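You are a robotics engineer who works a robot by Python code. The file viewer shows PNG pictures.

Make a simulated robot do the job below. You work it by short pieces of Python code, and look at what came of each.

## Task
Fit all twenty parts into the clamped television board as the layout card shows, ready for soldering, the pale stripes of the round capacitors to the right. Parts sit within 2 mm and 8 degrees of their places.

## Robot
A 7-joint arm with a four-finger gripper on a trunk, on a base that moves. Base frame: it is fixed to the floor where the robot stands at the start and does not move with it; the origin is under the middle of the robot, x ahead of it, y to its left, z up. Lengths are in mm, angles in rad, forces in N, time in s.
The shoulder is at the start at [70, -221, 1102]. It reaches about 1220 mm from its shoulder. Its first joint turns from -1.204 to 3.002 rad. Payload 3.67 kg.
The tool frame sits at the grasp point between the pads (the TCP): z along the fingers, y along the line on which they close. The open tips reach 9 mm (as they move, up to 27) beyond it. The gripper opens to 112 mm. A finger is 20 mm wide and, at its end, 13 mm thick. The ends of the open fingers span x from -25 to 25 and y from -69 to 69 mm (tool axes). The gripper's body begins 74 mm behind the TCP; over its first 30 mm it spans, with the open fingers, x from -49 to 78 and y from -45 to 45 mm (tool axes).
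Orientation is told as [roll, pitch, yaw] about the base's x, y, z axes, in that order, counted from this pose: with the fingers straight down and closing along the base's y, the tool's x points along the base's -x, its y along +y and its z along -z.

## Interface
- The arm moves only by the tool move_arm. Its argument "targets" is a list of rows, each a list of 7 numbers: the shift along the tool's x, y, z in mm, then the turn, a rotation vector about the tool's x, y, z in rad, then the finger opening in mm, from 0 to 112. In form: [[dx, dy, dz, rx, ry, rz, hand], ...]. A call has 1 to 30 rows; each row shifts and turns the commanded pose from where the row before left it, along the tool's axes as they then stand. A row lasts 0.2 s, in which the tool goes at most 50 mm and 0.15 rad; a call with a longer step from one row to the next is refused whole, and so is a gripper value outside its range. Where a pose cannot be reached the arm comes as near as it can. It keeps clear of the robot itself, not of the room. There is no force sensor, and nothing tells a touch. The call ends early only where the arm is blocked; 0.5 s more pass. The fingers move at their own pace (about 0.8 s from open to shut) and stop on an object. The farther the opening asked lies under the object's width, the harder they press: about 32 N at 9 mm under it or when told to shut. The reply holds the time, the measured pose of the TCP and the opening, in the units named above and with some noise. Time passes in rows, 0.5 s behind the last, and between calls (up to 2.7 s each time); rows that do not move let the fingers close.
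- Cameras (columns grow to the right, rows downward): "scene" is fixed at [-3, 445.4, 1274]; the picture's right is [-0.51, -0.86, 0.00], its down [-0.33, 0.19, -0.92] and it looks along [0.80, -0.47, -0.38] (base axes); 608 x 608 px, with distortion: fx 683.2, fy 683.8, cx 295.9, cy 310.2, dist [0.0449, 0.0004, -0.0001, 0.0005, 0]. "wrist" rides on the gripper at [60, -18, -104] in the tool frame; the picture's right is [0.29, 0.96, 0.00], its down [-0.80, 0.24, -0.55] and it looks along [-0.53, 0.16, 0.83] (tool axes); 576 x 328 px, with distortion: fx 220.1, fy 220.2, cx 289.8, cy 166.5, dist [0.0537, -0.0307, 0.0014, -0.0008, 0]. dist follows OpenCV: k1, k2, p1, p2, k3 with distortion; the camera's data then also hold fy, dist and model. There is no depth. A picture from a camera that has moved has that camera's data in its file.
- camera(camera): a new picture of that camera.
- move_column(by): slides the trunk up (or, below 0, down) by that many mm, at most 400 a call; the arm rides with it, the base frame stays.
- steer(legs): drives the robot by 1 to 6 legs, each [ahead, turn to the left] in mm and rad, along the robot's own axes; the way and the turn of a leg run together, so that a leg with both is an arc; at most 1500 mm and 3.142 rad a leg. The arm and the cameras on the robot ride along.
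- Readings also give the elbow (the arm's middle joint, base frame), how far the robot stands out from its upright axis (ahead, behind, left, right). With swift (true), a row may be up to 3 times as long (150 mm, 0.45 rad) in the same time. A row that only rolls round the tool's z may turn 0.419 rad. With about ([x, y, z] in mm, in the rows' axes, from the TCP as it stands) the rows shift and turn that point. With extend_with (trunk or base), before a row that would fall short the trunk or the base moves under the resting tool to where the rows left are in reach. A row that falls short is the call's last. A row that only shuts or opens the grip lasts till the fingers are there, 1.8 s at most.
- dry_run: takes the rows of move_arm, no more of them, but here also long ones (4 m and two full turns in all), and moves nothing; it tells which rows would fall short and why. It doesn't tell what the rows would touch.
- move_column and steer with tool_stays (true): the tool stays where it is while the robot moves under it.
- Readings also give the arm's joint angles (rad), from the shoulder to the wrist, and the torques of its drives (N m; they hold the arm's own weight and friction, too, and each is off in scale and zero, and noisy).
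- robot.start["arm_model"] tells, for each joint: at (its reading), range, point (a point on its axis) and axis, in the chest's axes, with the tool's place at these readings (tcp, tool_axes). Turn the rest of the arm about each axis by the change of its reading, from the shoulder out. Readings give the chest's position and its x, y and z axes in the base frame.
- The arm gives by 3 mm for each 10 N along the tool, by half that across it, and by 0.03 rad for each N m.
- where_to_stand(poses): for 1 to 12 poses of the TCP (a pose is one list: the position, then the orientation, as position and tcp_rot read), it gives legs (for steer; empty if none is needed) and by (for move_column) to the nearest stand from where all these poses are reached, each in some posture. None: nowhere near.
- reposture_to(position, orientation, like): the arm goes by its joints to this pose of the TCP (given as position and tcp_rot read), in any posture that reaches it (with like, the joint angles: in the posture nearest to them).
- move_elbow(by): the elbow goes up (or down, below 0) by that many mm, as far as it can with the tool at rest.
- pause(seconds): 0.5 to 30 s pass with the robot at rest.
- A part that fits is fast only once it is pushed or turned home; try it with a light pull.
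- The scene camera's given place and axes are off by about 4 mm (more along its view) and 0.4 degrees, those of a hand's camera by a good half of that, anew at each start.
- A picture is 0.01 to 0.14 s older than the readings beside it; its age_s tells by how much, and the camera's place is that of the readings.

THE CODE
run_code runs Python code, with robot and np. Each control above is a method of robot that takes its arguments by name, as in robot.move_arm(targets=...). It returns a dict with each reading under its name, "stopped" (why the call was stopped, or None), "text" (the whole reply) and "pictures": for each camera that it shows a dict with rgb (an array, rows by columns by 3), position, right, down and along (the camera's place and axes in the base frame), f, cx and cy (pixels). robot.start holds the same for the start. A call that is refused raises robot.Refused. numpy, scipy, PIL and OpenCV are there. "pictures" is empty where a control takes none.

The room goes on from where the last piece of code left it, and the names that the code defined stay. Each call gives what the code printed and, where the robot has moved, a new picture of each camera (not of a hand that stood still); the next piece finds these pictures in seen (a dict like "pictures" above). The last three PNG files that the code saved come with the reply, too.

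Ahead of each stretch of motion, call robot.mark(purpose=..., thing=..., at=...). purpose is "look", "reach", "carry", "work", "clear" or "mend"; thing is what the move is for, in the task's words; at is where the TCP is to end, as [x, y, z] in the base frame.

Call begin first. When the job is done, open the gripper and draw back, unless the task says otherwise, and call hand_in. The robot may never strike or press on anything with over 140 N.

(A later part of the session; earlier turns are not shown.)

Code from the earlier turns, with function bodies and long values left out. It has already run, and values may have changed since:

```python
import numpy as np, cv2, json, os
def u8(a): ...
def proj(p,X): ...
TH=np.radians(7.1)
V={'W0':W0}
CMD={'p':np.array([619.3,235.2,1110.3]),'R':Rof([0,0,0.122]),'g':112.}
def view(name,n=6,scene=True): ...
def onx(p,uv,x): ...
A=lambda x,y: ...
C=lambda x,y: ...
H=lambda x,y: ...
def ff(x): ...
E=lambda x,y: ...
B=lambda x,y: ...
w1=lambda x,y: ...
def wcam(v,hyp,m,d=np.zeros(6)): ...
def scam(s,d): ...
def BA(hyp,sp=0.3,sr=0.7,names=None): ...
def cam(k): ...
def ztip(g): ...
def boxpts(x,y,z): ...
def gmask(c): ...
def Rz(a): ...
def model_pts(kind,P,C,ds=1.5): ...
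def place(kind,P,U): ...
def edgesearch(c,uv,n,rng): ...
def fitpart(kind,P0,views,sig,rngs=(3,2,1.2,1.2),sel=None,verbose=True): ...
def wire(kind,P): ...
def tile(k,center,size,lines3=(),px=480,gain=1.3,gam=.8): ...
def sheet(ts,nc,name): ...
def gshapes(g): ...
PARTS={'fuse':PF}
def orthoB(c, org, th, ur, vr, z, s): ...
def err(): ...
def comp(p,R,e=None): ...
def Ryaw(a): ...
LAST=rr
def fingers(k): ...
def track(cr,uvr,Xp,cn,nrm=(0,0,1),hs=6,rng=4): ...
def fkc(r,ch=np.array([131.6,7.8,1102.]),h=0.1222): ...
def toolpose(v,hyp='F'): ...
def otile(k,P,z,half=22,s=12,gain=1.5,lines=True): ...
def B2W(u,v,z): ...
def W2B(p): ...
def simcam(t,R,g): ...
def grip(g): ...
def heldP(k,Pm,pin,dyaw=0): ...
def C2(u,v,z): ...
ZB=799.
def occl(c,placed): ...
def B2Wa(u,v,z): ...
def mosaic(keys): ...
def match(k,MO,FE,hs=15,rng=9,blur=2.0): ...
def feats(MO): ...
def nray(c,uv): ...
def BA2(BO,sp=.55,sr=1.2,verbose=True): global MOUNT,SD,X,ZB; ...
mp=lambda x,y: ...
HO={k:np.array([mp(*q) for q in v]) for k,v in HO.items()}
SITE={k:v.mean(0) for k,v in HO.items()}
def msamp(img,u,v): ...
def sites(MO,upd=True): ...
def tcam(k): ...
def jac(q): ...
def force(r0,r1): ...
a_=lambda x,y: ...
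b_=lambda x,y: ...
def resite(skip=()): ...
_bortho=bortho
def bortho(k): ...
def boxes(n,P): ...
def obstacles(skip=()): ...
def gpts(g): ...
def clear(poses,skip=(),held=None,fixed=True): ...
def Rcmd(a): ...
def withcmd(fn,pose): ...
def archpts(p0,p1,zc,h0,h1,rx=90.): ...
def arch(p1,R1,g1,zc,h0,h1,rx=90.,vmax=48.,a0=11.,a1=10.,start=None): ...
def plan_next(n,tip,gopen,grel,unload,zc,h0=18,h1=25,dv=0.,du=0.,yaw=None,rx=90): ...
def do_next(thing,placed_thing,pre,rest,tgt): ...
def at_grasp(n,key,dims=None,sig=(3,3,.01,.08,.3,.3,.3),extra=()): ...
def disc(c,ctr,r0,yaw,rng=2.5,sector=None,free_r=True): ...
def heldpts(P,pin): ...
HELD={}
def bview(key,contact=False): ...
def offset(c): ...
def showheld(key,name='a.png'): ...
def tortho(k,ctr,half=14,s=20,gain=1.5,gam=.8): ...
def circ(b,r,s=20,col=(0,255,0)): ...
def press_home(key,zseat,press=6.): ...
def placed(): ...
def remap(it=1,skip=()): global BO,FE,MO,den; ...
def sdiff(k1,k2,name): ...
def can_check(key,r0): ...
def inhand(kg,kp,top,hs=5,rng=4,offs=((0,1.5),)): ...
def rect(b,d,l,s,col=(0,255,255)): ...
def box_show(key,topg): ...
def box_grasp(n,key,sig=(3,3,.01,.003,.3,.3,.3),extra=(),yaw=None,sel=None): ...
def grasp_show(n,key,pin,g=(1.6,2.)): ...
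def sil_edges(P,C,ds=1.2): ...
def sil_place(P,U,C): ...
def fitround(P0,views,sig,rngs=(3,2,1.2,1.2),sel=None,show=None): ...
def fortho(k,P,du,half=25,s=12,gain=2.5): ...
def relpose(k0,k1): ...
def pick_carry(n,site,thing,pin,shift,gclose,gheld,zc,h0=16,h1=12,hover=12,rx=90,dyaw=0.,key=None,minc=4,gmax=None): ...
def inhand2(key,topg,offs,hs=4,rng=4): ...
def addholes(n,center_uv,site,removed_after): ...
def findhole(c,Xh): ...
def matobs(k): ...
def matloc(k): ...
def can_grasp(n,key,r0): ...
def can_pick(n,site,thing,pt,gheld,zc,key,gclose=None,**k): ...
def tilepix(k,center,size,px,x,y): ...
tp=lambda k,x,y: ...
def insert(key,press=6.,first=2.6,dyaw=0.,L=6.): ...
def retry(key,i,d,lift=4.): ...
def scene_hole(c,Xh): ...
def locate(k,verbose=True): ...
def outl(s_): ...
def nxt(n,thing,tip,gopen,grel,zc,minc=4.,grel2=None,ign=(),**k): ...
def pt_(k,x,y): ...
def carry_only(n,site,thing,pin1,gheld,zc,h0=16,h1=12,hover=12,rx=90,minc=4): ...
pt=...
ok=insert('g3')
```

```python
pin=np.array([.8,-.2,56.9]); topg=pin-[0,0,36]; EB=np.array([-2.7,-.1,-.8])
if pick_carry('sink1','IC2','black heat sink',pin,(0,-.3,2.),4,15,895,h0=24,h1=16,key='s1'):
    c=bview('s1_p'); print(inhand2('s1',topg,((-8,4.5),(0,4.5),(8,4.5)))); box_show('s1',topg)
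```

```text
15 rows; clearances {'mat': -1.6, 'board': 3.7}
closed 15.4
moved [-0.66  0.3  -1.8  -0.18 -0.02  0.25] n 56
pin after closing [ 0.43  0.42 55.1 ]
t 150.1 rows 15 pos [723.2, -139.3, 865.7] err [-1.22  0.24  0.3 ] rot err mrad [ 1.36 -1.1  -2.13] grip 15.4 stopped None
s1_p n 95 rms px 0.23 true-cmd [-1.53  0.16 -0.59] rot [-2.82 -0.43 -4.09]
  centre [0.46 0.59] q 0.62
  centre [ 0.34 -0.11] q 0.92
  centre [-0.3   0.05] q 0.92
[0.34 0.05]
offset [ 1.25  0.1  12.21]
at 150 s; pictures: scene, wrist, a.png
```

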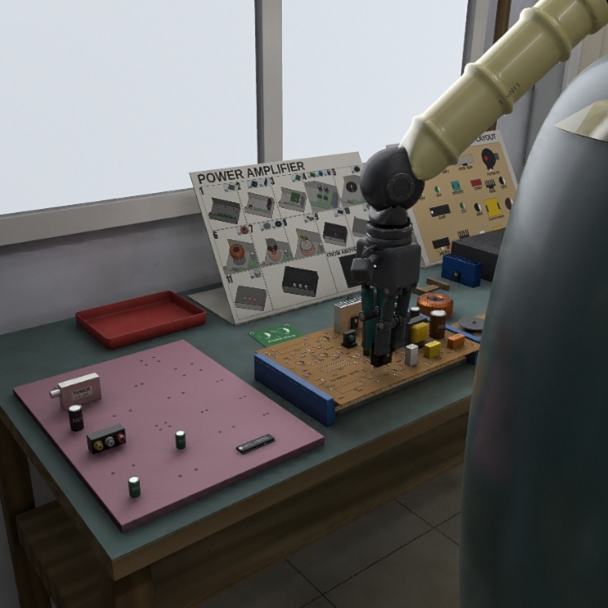

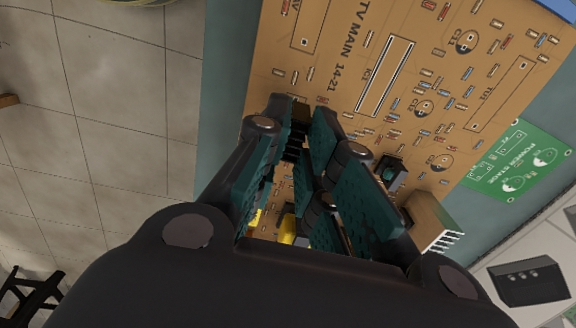

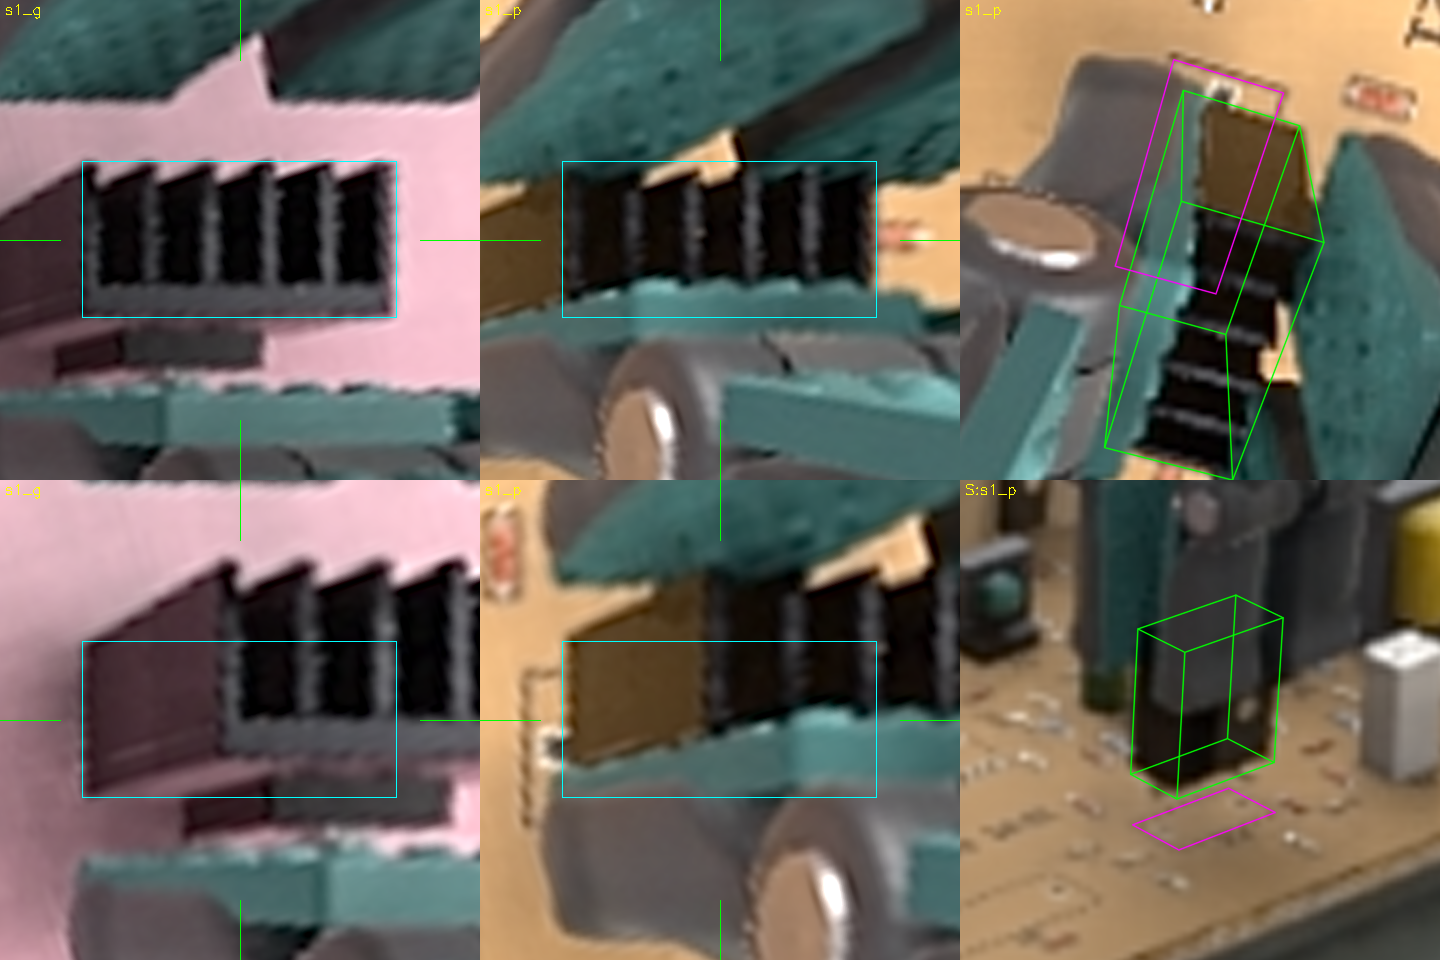

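```python
HELD['pin'][:2]=[.16,.12]; ETYP=[-2.1,.1]
ok=insert('s1'); print(ok)
if ok:
    placed(); addholes('wide',(231.2,392.6),'wide','wi_p'); addholes('sink1',W2B([847.2,221.4,0]),'IC2','s1_p'); addholes('green3',W2B([742.4,47.5,0]),'C13','g3_p')
    if nxt('blk1','black 160V capacitor',14,30,25,890,h0=16,h1=26,dv=.9): pt=can_grasp('blk1','k1_g',6.75)
```

```text
s1_e0 n 92 rms px 0.24 true-cmd [-1.94 -0.31  1.57] rot [-2.96 -3.12 -3.53]
entered: offset [-0.26 -0.23  5.18] force [ 3.85  0.73 -0.91]
s1_s n 90 rms px 0.26 true-cmd [-1.82  0.08  5.75] rot [-2.47 -1.39 -1.88]
pressed: offset [-0.17  0.18 -0.25] force [ 3.13 -2.58 15.7 ] grip 15.4
True
15 rows; clearances {'IC2': 4.1, 'blk1': 5.1, 'mat': 13.7}
released, opening 25.1
t 156.1 rows 15 pos [841.2, 285.9, 811.7] err [-0.26  0.32  0.7 ] rot err mrad [-0.62 -1.34  0.87] grip 29.4 stopped None
matloc ['green2', 'blk1', 'h_fuse0'] [-0.31  0.03  0.44 -0.12 -0.08 -0.59]
lid r 6.75 stripe 0.1 err 0.05 vs map [-0.13 -0.02] top in tool [-0.46 -0.88  9.78] true-cmd [-1.52  0.58  0.08]
at 156 s; pictures: scene, wrist, a.png
```

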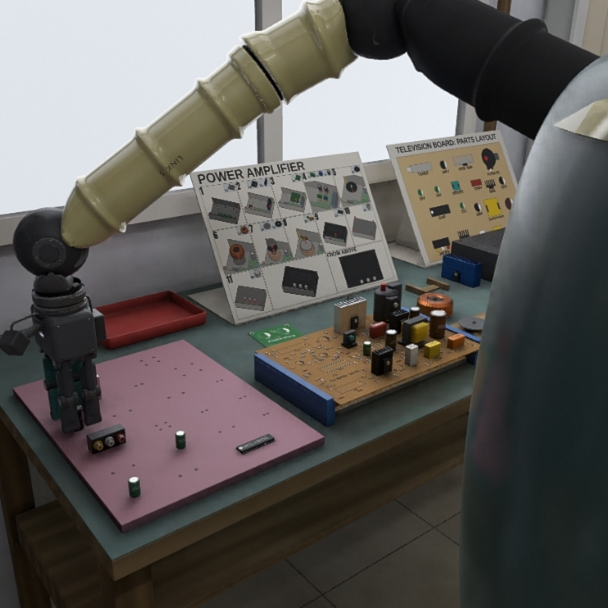

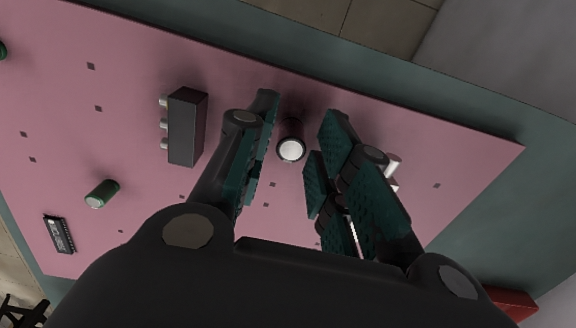

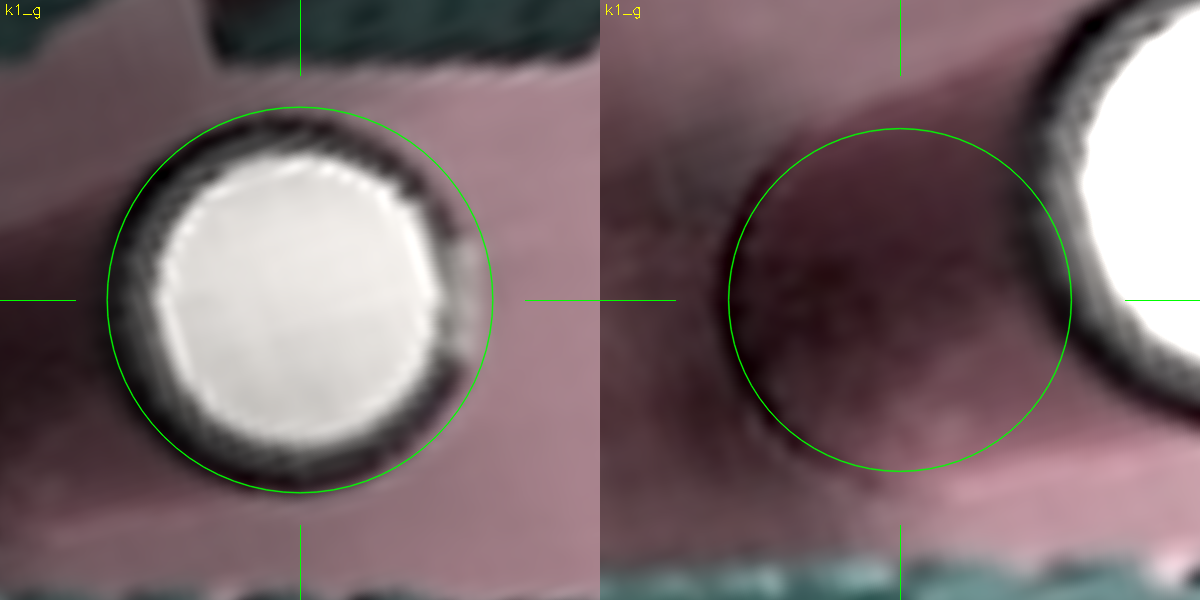

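```python
EB=np.array([-2.6,-.1,-.7])
if can_pick('blk1','C22','black 160V capacitor',pt,14.4,885,'k1',h0=38,h1=14): can_check('k1',6.72)
```

```text
15 rows; clearances {'mat': 0.0, 'board': 3.6, 'wide': 9.8}
closed 14.5
moved [-2.17 -0.28  0.45 -0.6  -3.37  0.83] n 32
pin after closing [-0.4   1.17 41.94]
t 160.8 rows 15 pos [866.1, -127.5, 851.5] err [-1.1  -0.39 -0.63] rot err mrad [-0.62 -1.34  0.87] grip 14.5 stopped None
k1_p n 53 rms px 0.35 true-cmd [-1.78  0.19 -0.91] rot [-1.1  -1.36 -1.36]
in hand [-1.23  0.41 10.24] r 6.74 stripe 16.9 err 0.06
offset [ 0.19 -0.55 11.8 ]
at 161 s; pictures: scene, wrist, a.png
```

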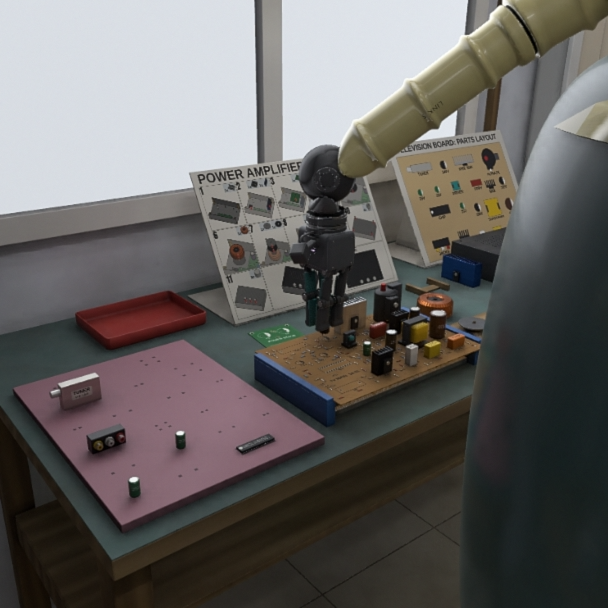

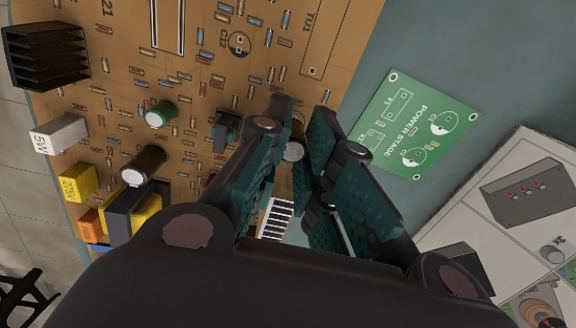

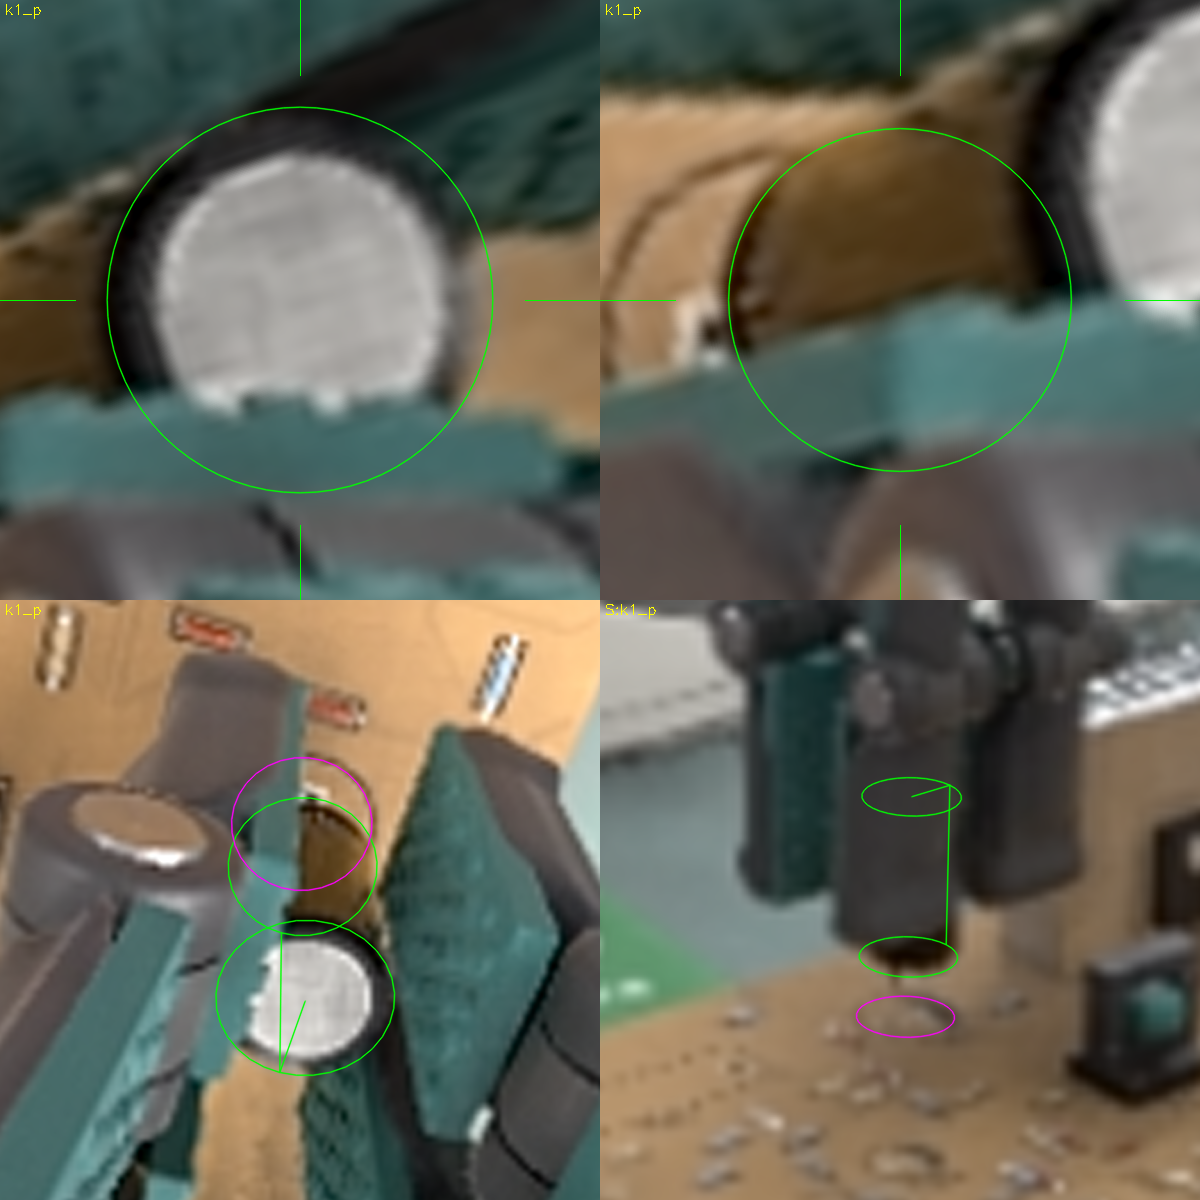

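```python
HELD['pin'][:2]=[-1.05,.3]
ok=insert('k1'); print(ok)
showheld('k1_s' if 'k1_s' in V else 'k1_e0')
```

```text
k1_e0 n 50 rms px 0.32 true-cmd [-1.3  0.   2.8] rot [ 0.37 -2.22 -1.4 ]
entered: offset [0.42 0.06 6.4 ] force [-1.16 -0.32  6.38]
NOT IN - stopping
False
at 162 s; pictures: scene, wrist, a.png
```

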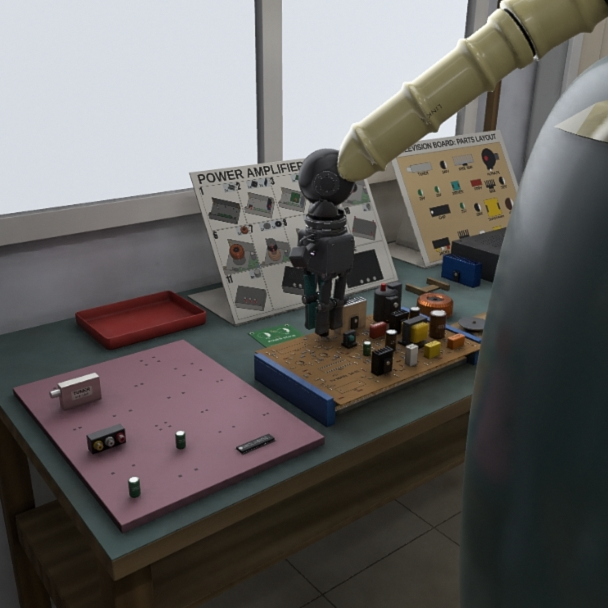

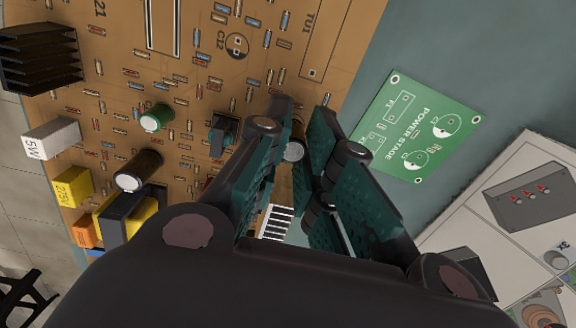

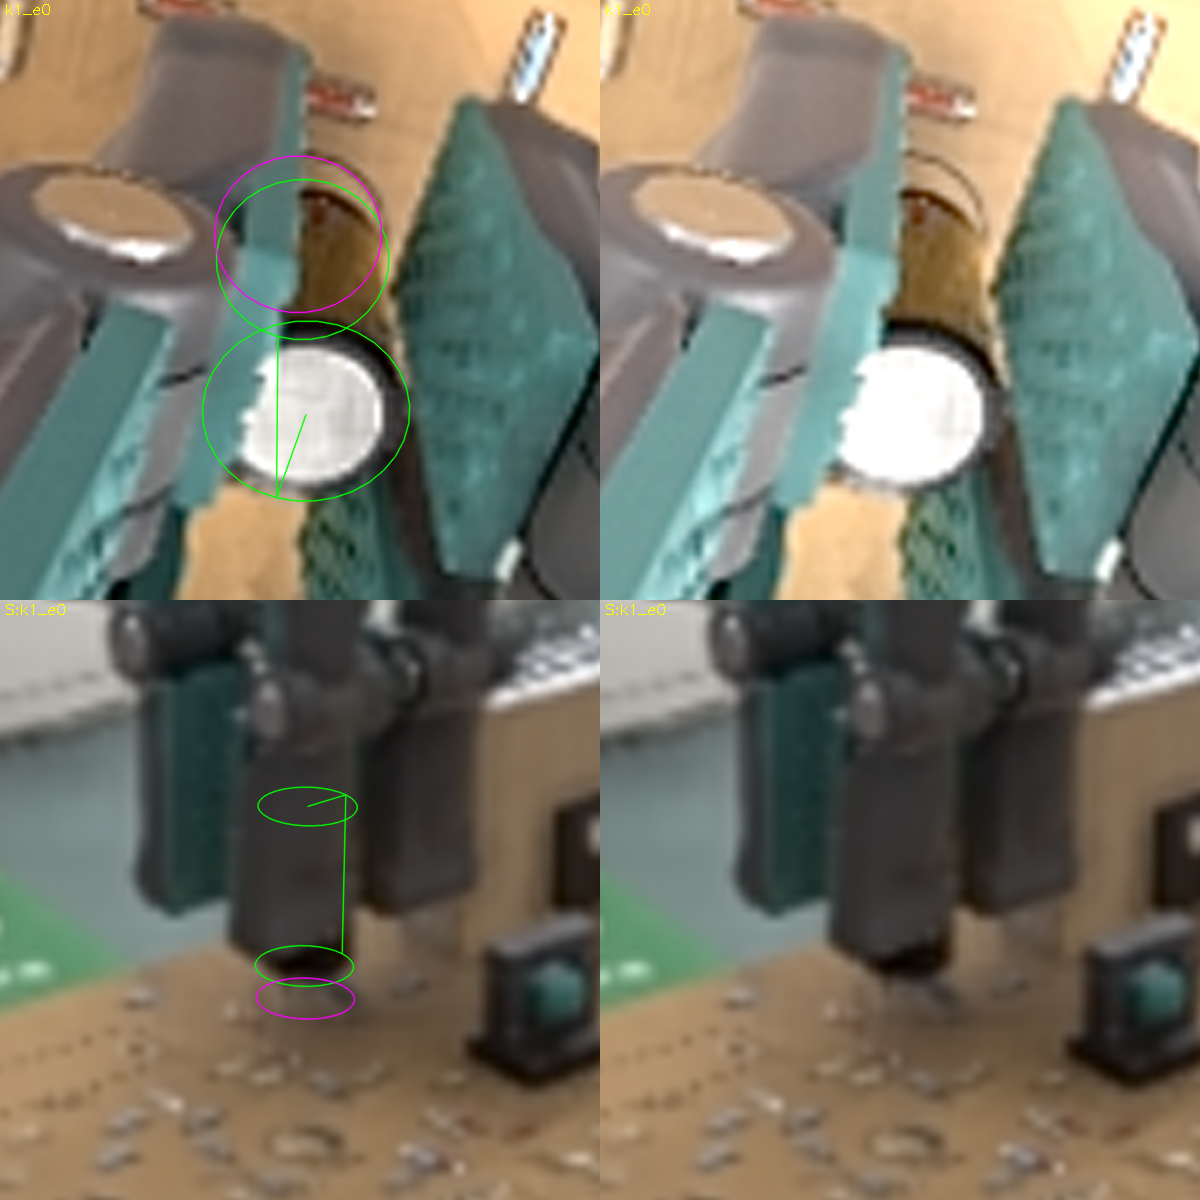

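```python
def bortho(k,uv,half=16,s=18,z=None,gain=1.5,marks=(),circs=()):
    """board-frame ortho: up=+u, left=+v"""
    c=cam(k); z=ZB if z is None else z; t=half-(np.arange(int(2*half*s))+.5)/s; Vv,Uu=np.meshgrid(uv[1]+t,uv[0]+t)
    Xw=B2W(0,0,z)+np.stack([Uu,Vv,0*Uu],-1)@Rz(TH).T; q=proj(c,Xw).astype(np.float32)
    b=u8(255*np.clip(cv2.remap(c['rgb'].astype(np.float32),q[...,0],q[...,1],cv2.INTER_CUBIC)*gain/255,0,1)**.8).copy()
    px=lambda p:(int((half-(p[1]-uv[1]))*s*16),int((half-(p[0]-uv[0]))*s*16))
    for m in marks: cv2.circle(b,px(m),4*16,(255,0,255),1,cv2.LINE_AA,4)
    for m,r in circs: cv2.circle(b,px(m),int(r*s*16),(0,255,0),1,cv2.LINE_AA,4)
    cv2.putText(b,k,(4,14),0,.5,(255,255,0),1); return b
print(np.allclose(B2W(3,4,ZB),B2W(0,0,ZB)+Rz(TH)@[3,4,0]))
S_=SITE['C22']
ts=[bortho(k,S_,half=14,s=14,marks=HO['C22'],circs=[(S_,9.3)]) for k in ['b1','b2','b3','wi_p','dr_p','g3_p','s1_p','k1_p','k1_e0']]
sheet(ts,3,'a.png')
for k in ['k1_c','k1_p','k1_e0','k2_c','k2_p','k2_e0','k3_p','k3_e']:
    top=np.array([-1,.3,41.94-31.7])
    try:
        ct,r_,sa,e_=disc(tcam(k),top,6.8,-np.pi/2,sector=lambda a:(a>95)&(a<265)); print(k,ct,r_,sa,e_,V[k]['g'])
    except Exception as e: print(k,e)
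```

```text
True
k1_c [-1.29  0.44 10.24] 6.645297720633116 5.922045879309412 0.04741847555509748 14.5
k1_p [-1.23  0.4  10.24] 6.741644578191639 16.835729665990407 0.056384856552272655 14.5
k1_e0 [-1.24  0.36 10.24] 6.7765389429766065 18.16872119246094 0.05400456761272254 14.5
k2_c [-2.49  0.66 10.24] 6.976382140818026 4.644723744305443 0.05800166570063104 14.5
k2_p [-2.44  0.67 10.24] 7.012792155898051 -1.4342739729292011 0.07499366012155928 14.5
k2_e0 [-2.44  0.65 10.24] 7.029004482087484 -1.9161401890693708 0.07288138325883109 14.5
k3_p [-0.92  0.37 10.24] 6.67611177872777 4.124858528169303 0.05516513768811171 14.4
k3_e [-0.9   0.41 10.24] 6.64604376360737 0.8131665295946663 0.06305908478107192 14.4
at 162 s; pictures: a.png
```

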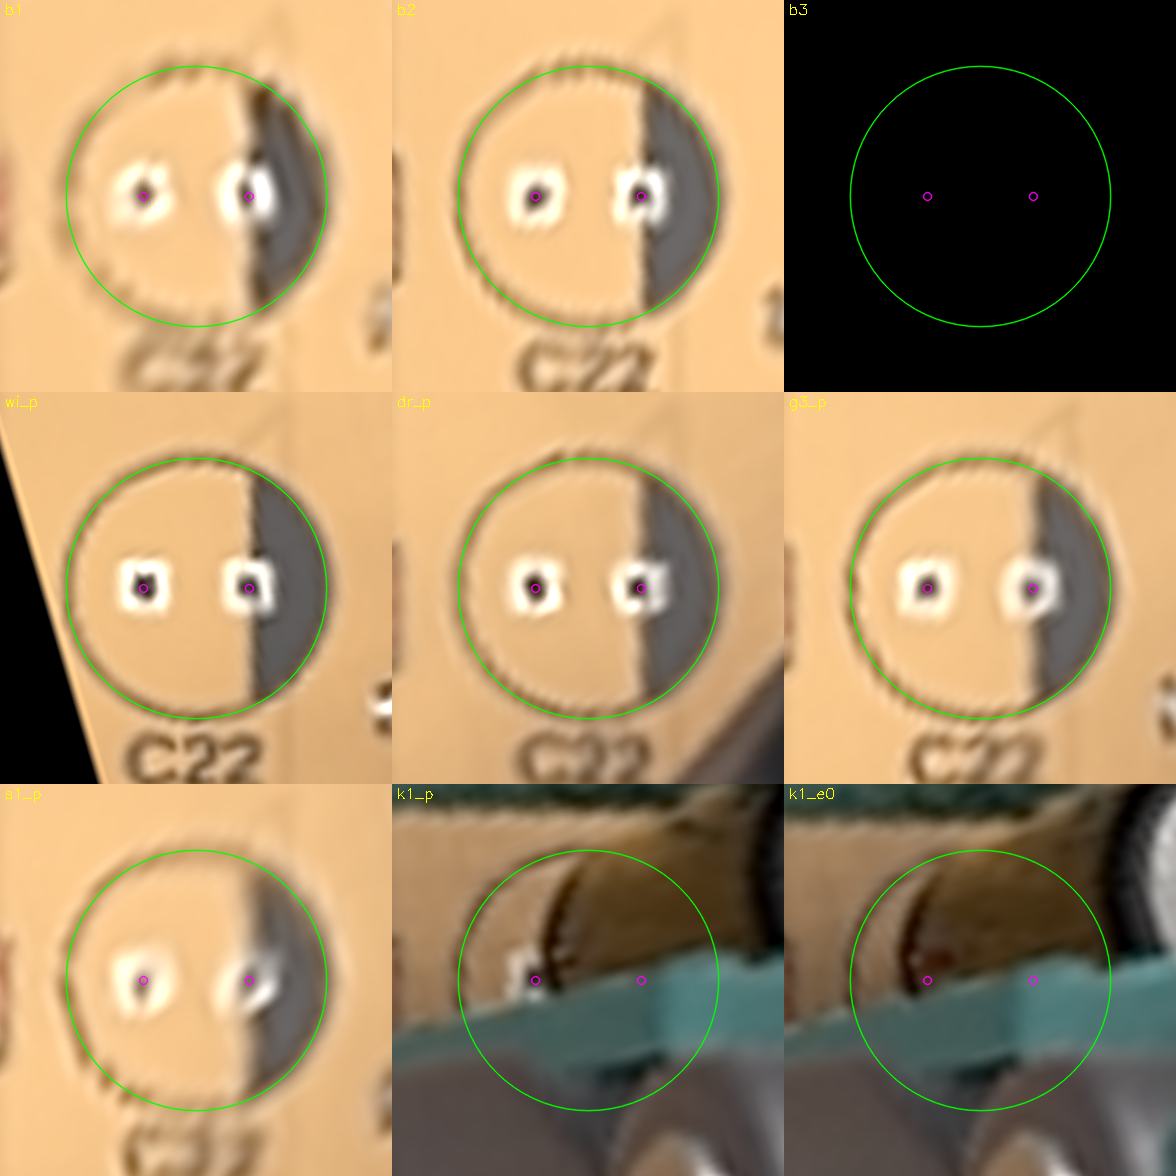

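```python
ts=[]
for k,top in [('k1_g',None),('k1_c',[-1.29,.44,10.24]),('k1_p',[-1.23,.4,10.24]),('k1_e0',[-1.24,.36,10.24]),('k3_p',[-.92,.37,10.24]),('k3_e',[-.9,.41,10.24]),('k2_c',[-2.49,.66,10.24]),('k2_p',[-2.44,.67,10.24]),('k2_e0',[-2.44,.65,10.24])]:
    if top is None: top=disc(tcam(k),[-1,.3,10.24],6.8,-np.pi/2)[0]; print(top)
    ts.append(tortho(k,np.array(top),half=11,s=20,gain=1.3))
sheet(ts,3,'a.png')
ts=[]
for k,top in [('k1_c',[-1.29,.44,10.24]),('k1_p',[-1.23,.4,10.24]),('k1_e0',[-1.24,.36,10.24]),('k3_p',[-.92,.37,10.24]),('k3_e',[-.9,.41,10.24]),('k2_p',[-2.44,.67,10.24])]:
    ts.append(circ(tortho(k,np.array(top)+[0,0,31.7],half=13,s=17,gain=2),9,17))
sheet(ts,3,'b.png')
```

```text
[-0.71 -0.81 10.24]
at 162 s; pictures: a.png, b.png
```

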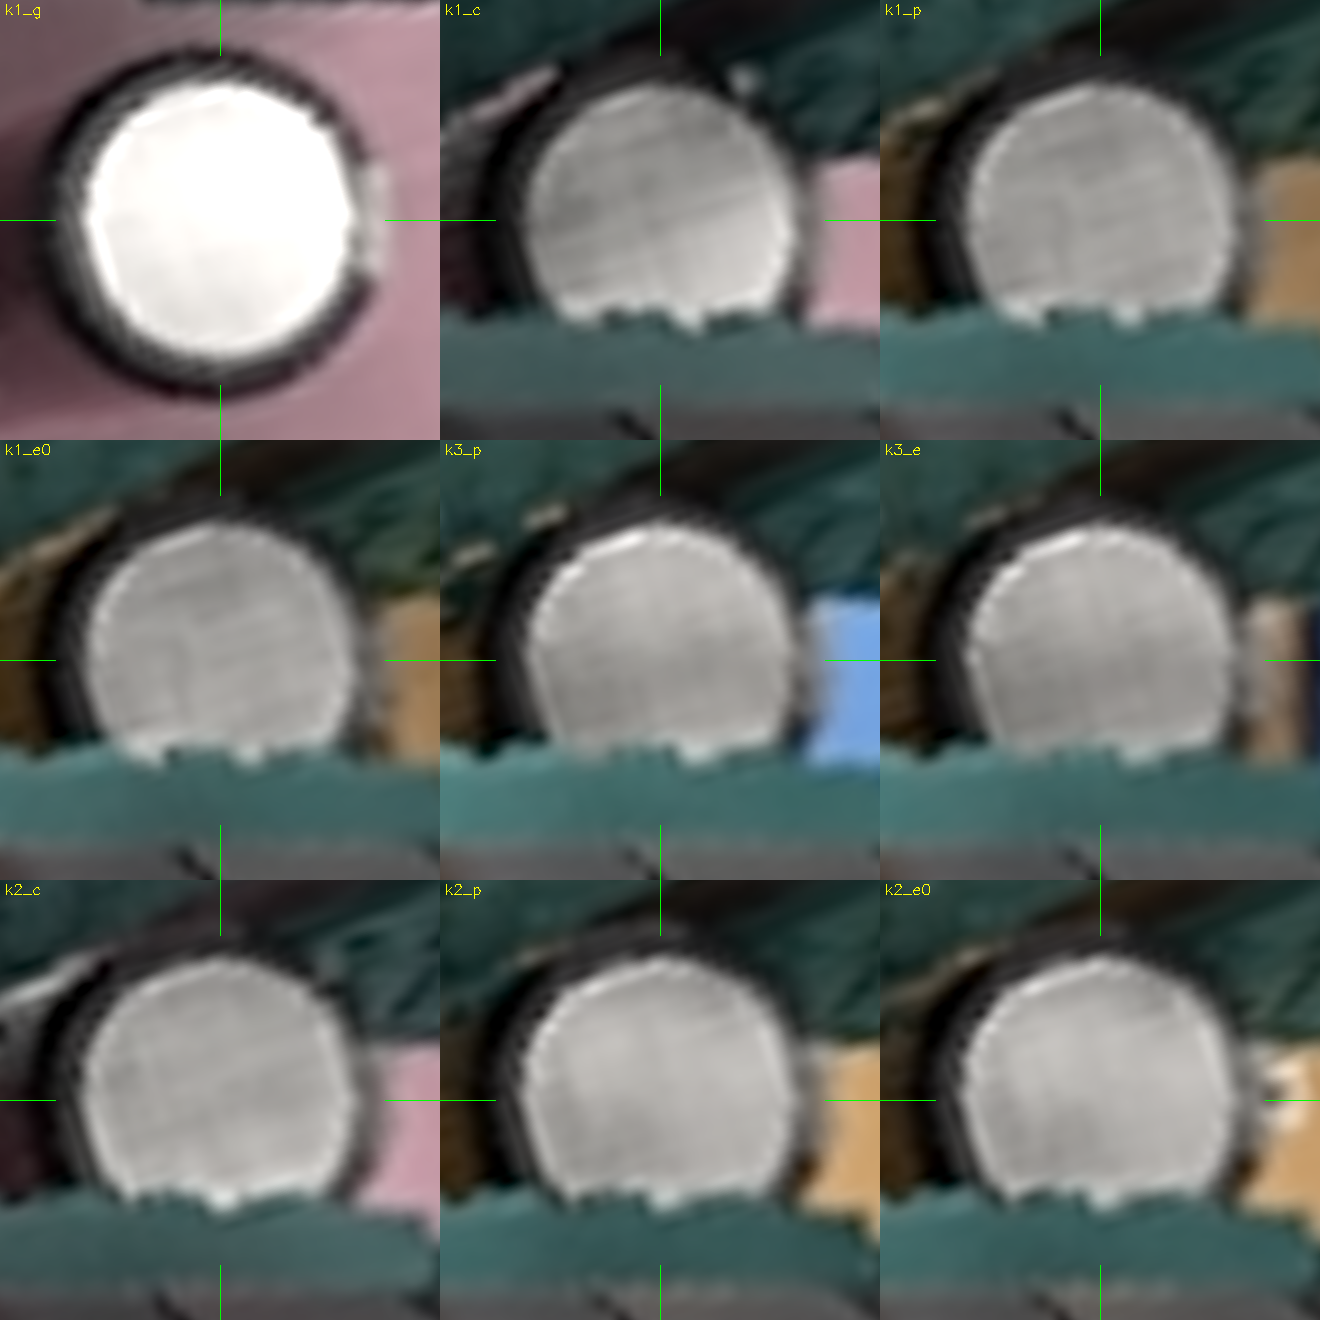

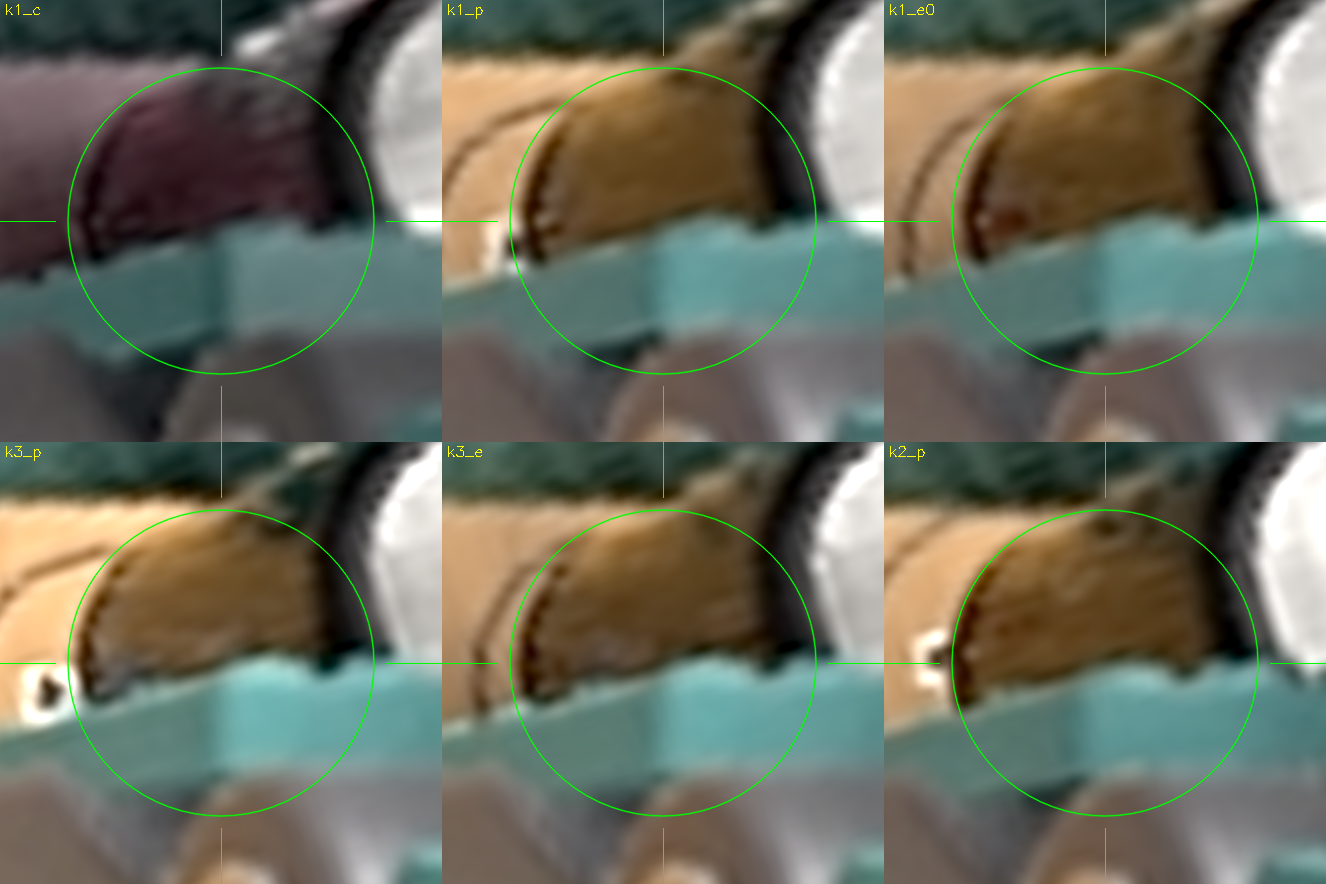

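```python
HELD['pin'][:2]=[-1.45,.4]
print(offset(cam('k1_e0')))
c,o,F=retry('k1',1,(-.55,.55))
if o[2]<5.4 and F[2]<6.5:
    print(press_home('k1',c['t'][2]-o[2])); showheld('k1_s')
else: showheld('k1_e1')
```

```text
[ 0.52 -0.34  6.4 ]
Traceback (most recent call last):
  File "code69", line 14, in retry
    c=bview(key+'_e%d'%i,True); o=offset(c); F=force(HELD['rf'],LAST)[0]; print('entered: offset',o,'force',F); return c,o,F
  File "code37", line 19, in bview
    view(key); P=HELD['P']; V[key]['held']=(P[5]/2+2,P[4]/2+1,HELD['pin'][2]+1); V[key]['placed']=list(PLACED); V[key]['contact']=contact; return locate(key)
                                                                                                                                                  ~~~~~~^^^^^
  File "code72", line 6, in locate
    o=match(k,MO,FE,rng=9 if it==0 else 5)
  File "code24", line 31, in match
    a,ok,J=bortho(k); c=cam(k); a=cv2.GaussianBlur(a.astype(np.float32),(0,0),blur); M_=cv2.GaussianBlur(MO,(0,0),blur); out={}
           ~~~~~~^^^
TypeError: bortho() missing 1 required positional argument: 'uv'
at 162 s; pictures: scene, wrist
```

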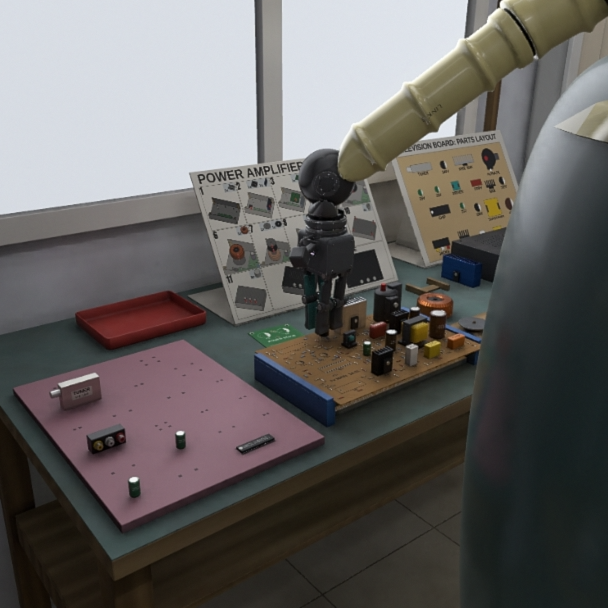

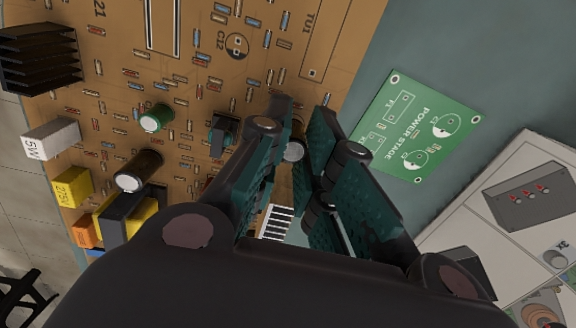

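```python
import linecache
bortho2=bortho
hits=[]
for k,v in linecache.cache.items():
    if k.startswith('code') and len(v)>2:
        src=''.join(v[2])
        if 'def bortho(' in src: hits.append(k); i=src.index('def bortho('); print(k,'\n',src[i:i+1800],'\n------')
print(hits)
```

```text
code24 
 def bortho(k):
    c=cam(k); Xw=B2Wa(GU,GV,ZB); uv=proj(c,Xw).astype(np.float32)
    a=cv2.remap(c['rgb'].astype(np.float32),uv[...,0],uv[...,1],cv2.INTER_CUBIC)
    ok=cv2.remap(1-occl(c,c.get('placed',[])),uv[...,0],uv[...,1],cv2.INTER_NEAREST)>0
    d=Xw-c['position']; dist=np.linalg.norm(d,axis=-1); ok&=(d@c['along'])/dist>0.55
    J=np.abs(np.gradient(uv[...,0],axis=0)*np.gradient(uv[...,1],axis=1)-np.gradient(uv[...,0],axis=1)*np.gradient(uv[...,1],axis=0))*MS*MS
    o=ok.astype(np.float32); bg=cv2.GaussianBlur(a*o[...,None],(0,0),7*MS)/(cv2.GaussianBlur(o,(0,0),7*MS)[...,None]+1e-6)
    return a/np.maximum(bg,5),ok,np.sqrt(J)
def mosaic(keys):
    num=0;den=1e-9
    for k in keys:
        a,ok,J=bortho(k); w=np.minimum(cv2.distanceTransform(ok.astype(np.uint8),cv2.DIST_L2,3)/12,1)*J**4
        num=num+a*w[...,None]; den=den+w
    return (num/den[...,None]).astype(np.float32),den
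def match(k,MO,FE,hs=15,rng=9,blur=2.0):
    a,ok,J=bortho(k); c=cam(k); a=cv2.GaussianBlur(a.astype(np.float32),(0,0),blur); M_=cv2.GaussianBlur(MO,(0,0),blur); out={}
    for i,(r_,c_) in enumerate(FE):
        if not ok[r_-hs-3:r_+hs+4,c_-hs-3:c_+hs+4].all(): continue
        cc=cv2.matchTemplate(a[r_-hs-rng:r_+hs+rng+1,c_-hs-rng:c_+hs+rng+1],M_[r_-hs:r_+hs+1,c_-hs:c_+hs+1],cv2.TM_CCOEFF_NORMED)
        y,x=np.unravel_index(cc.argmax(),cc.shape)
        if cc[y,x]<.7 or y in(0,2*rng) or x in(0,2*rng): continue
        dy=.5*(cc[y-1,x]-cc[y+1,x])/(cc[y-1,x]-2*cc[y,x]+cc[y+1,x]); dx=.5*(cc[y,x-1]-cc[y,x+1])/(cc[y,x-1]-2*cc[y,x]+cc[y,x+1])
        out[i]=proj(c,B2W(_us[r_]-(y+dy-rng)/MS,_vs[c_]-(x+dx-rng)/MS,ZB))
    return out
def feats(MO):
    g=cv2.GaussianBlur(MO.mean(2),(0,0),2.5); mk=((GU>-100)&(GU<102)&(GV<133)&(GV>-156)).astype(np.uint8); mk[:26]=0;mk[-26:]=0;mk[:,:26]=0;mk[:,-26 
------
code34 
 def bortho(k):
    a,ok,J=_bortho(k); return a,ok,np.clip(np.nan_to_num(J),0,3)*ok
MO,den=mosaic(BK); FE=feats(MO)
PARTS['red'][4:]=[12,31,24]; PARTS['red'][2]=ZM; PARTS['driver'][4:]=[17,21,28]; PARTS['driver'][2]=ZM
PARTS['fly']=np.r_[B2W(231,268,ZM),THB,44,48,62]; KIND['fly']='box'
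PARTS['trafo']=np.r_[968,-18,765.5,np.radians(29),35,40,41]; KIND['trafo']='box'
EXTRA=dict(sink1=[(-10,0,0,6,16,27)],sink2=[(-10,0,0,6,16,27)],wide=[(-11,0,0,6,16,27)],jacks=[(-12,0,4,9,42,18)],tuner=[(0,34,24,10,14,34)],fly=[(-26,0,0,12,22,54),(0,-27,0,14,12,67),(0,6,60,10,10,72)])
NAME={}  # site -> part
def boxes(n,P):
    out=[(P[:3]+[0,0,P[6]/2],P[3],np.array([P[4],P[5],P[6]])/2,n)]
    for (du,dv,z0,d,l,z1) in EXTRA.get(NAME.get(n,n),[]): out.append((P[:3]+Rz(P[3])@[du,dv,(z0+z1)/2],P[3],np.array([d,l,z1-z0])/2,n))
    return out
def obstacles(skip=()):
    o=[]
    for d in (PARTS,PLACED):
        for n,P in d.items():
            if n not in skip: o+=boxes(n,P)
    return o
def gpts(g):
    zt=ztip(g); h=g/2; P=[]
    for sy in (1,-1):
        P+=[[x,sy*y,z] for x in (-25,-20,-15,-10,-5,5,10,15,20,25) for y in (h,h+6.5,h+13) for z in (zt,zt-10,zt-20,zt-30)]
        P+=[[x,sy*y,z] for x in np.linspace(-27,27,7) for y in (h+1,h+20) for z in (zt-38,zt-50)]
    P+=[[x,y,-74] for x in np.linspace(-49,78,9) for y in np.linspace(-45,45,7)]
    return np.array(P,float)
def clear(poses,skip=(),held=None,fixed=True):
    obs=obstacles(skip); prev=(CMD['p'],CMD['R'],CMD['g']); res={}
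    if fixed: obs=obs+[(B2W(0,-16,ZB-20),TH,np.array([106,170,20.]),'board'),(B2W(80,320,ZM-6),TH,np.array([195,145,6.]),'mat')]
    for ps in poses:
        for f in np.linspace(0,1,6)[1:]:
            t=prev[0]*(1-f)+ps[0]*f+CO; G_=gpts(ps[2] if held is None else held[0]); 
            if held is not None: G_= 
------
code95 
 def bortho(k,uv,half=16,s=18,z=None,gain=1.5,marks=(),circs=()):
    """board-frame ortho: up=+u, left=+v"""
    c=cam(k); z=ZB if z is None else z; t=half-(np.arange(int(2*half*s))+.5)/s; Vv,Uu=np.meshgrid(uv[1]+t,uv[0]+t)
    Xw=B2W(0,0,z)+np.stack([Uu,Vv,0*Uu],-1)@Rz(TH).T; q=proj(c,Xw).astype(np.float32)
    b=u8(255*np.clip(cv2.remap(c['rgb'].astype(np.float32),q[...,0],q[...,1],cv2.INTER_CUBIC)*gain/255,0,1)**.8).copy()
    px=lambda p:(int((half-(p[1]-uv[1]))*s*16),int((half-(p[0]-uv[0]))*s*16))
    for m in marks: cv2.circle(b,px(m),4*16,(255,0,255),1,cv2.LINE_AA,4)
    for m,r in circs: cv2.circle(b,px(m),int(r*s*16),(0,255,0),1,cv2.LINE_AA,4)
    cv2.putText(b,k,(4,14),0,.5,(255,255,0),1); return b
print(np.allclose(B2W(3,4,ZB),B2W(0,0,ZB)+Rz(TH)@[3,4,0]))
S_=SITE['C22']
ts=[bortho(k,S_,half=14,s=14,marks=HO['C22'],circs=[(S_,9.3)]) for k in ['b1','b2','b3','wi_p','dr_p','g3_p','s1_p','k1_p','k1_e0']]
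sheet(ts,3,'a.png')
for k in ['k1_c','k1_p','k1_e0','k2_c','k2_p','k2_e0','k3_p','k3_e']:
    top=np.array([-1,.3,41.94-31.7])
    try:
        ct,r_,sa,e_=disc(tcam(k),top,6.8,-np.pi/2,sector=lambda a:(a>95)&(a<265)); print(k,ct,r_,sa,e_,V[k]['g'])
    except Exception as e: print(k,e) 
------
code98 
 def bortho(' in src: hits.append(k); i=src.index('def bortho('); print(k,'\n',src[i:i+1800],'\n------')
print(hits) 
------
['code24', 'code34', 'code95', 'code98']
at 162 s; pictures: none, as the robot has not moved
```

```python
def bortho(k):
    a,ok,J=_bortho(k); return a,ok,np.clip(np.nan_to_num(J),0,3)*ok
c=locate('k1_e1'); o=offset(c); F=force(HELD['rf'],LAST)[0]; print(o,F)
if o[2]<5.4 and F[2]<6.5:
    print(press_home('k1',c['t'][2]-o[2])); showheld('k1_s')
else: showheld('k1_e1')
```

```text
k1_e1 n 50 rms px 0.34 true-cmd [-0.82 -0.34  2.66] rot [-1.68 -3.82 -1.1 ]
[ 0.47 -0.29  6.26] [ 1.01 -2.03  6.62]
at 162 s; pictures: a.png
```

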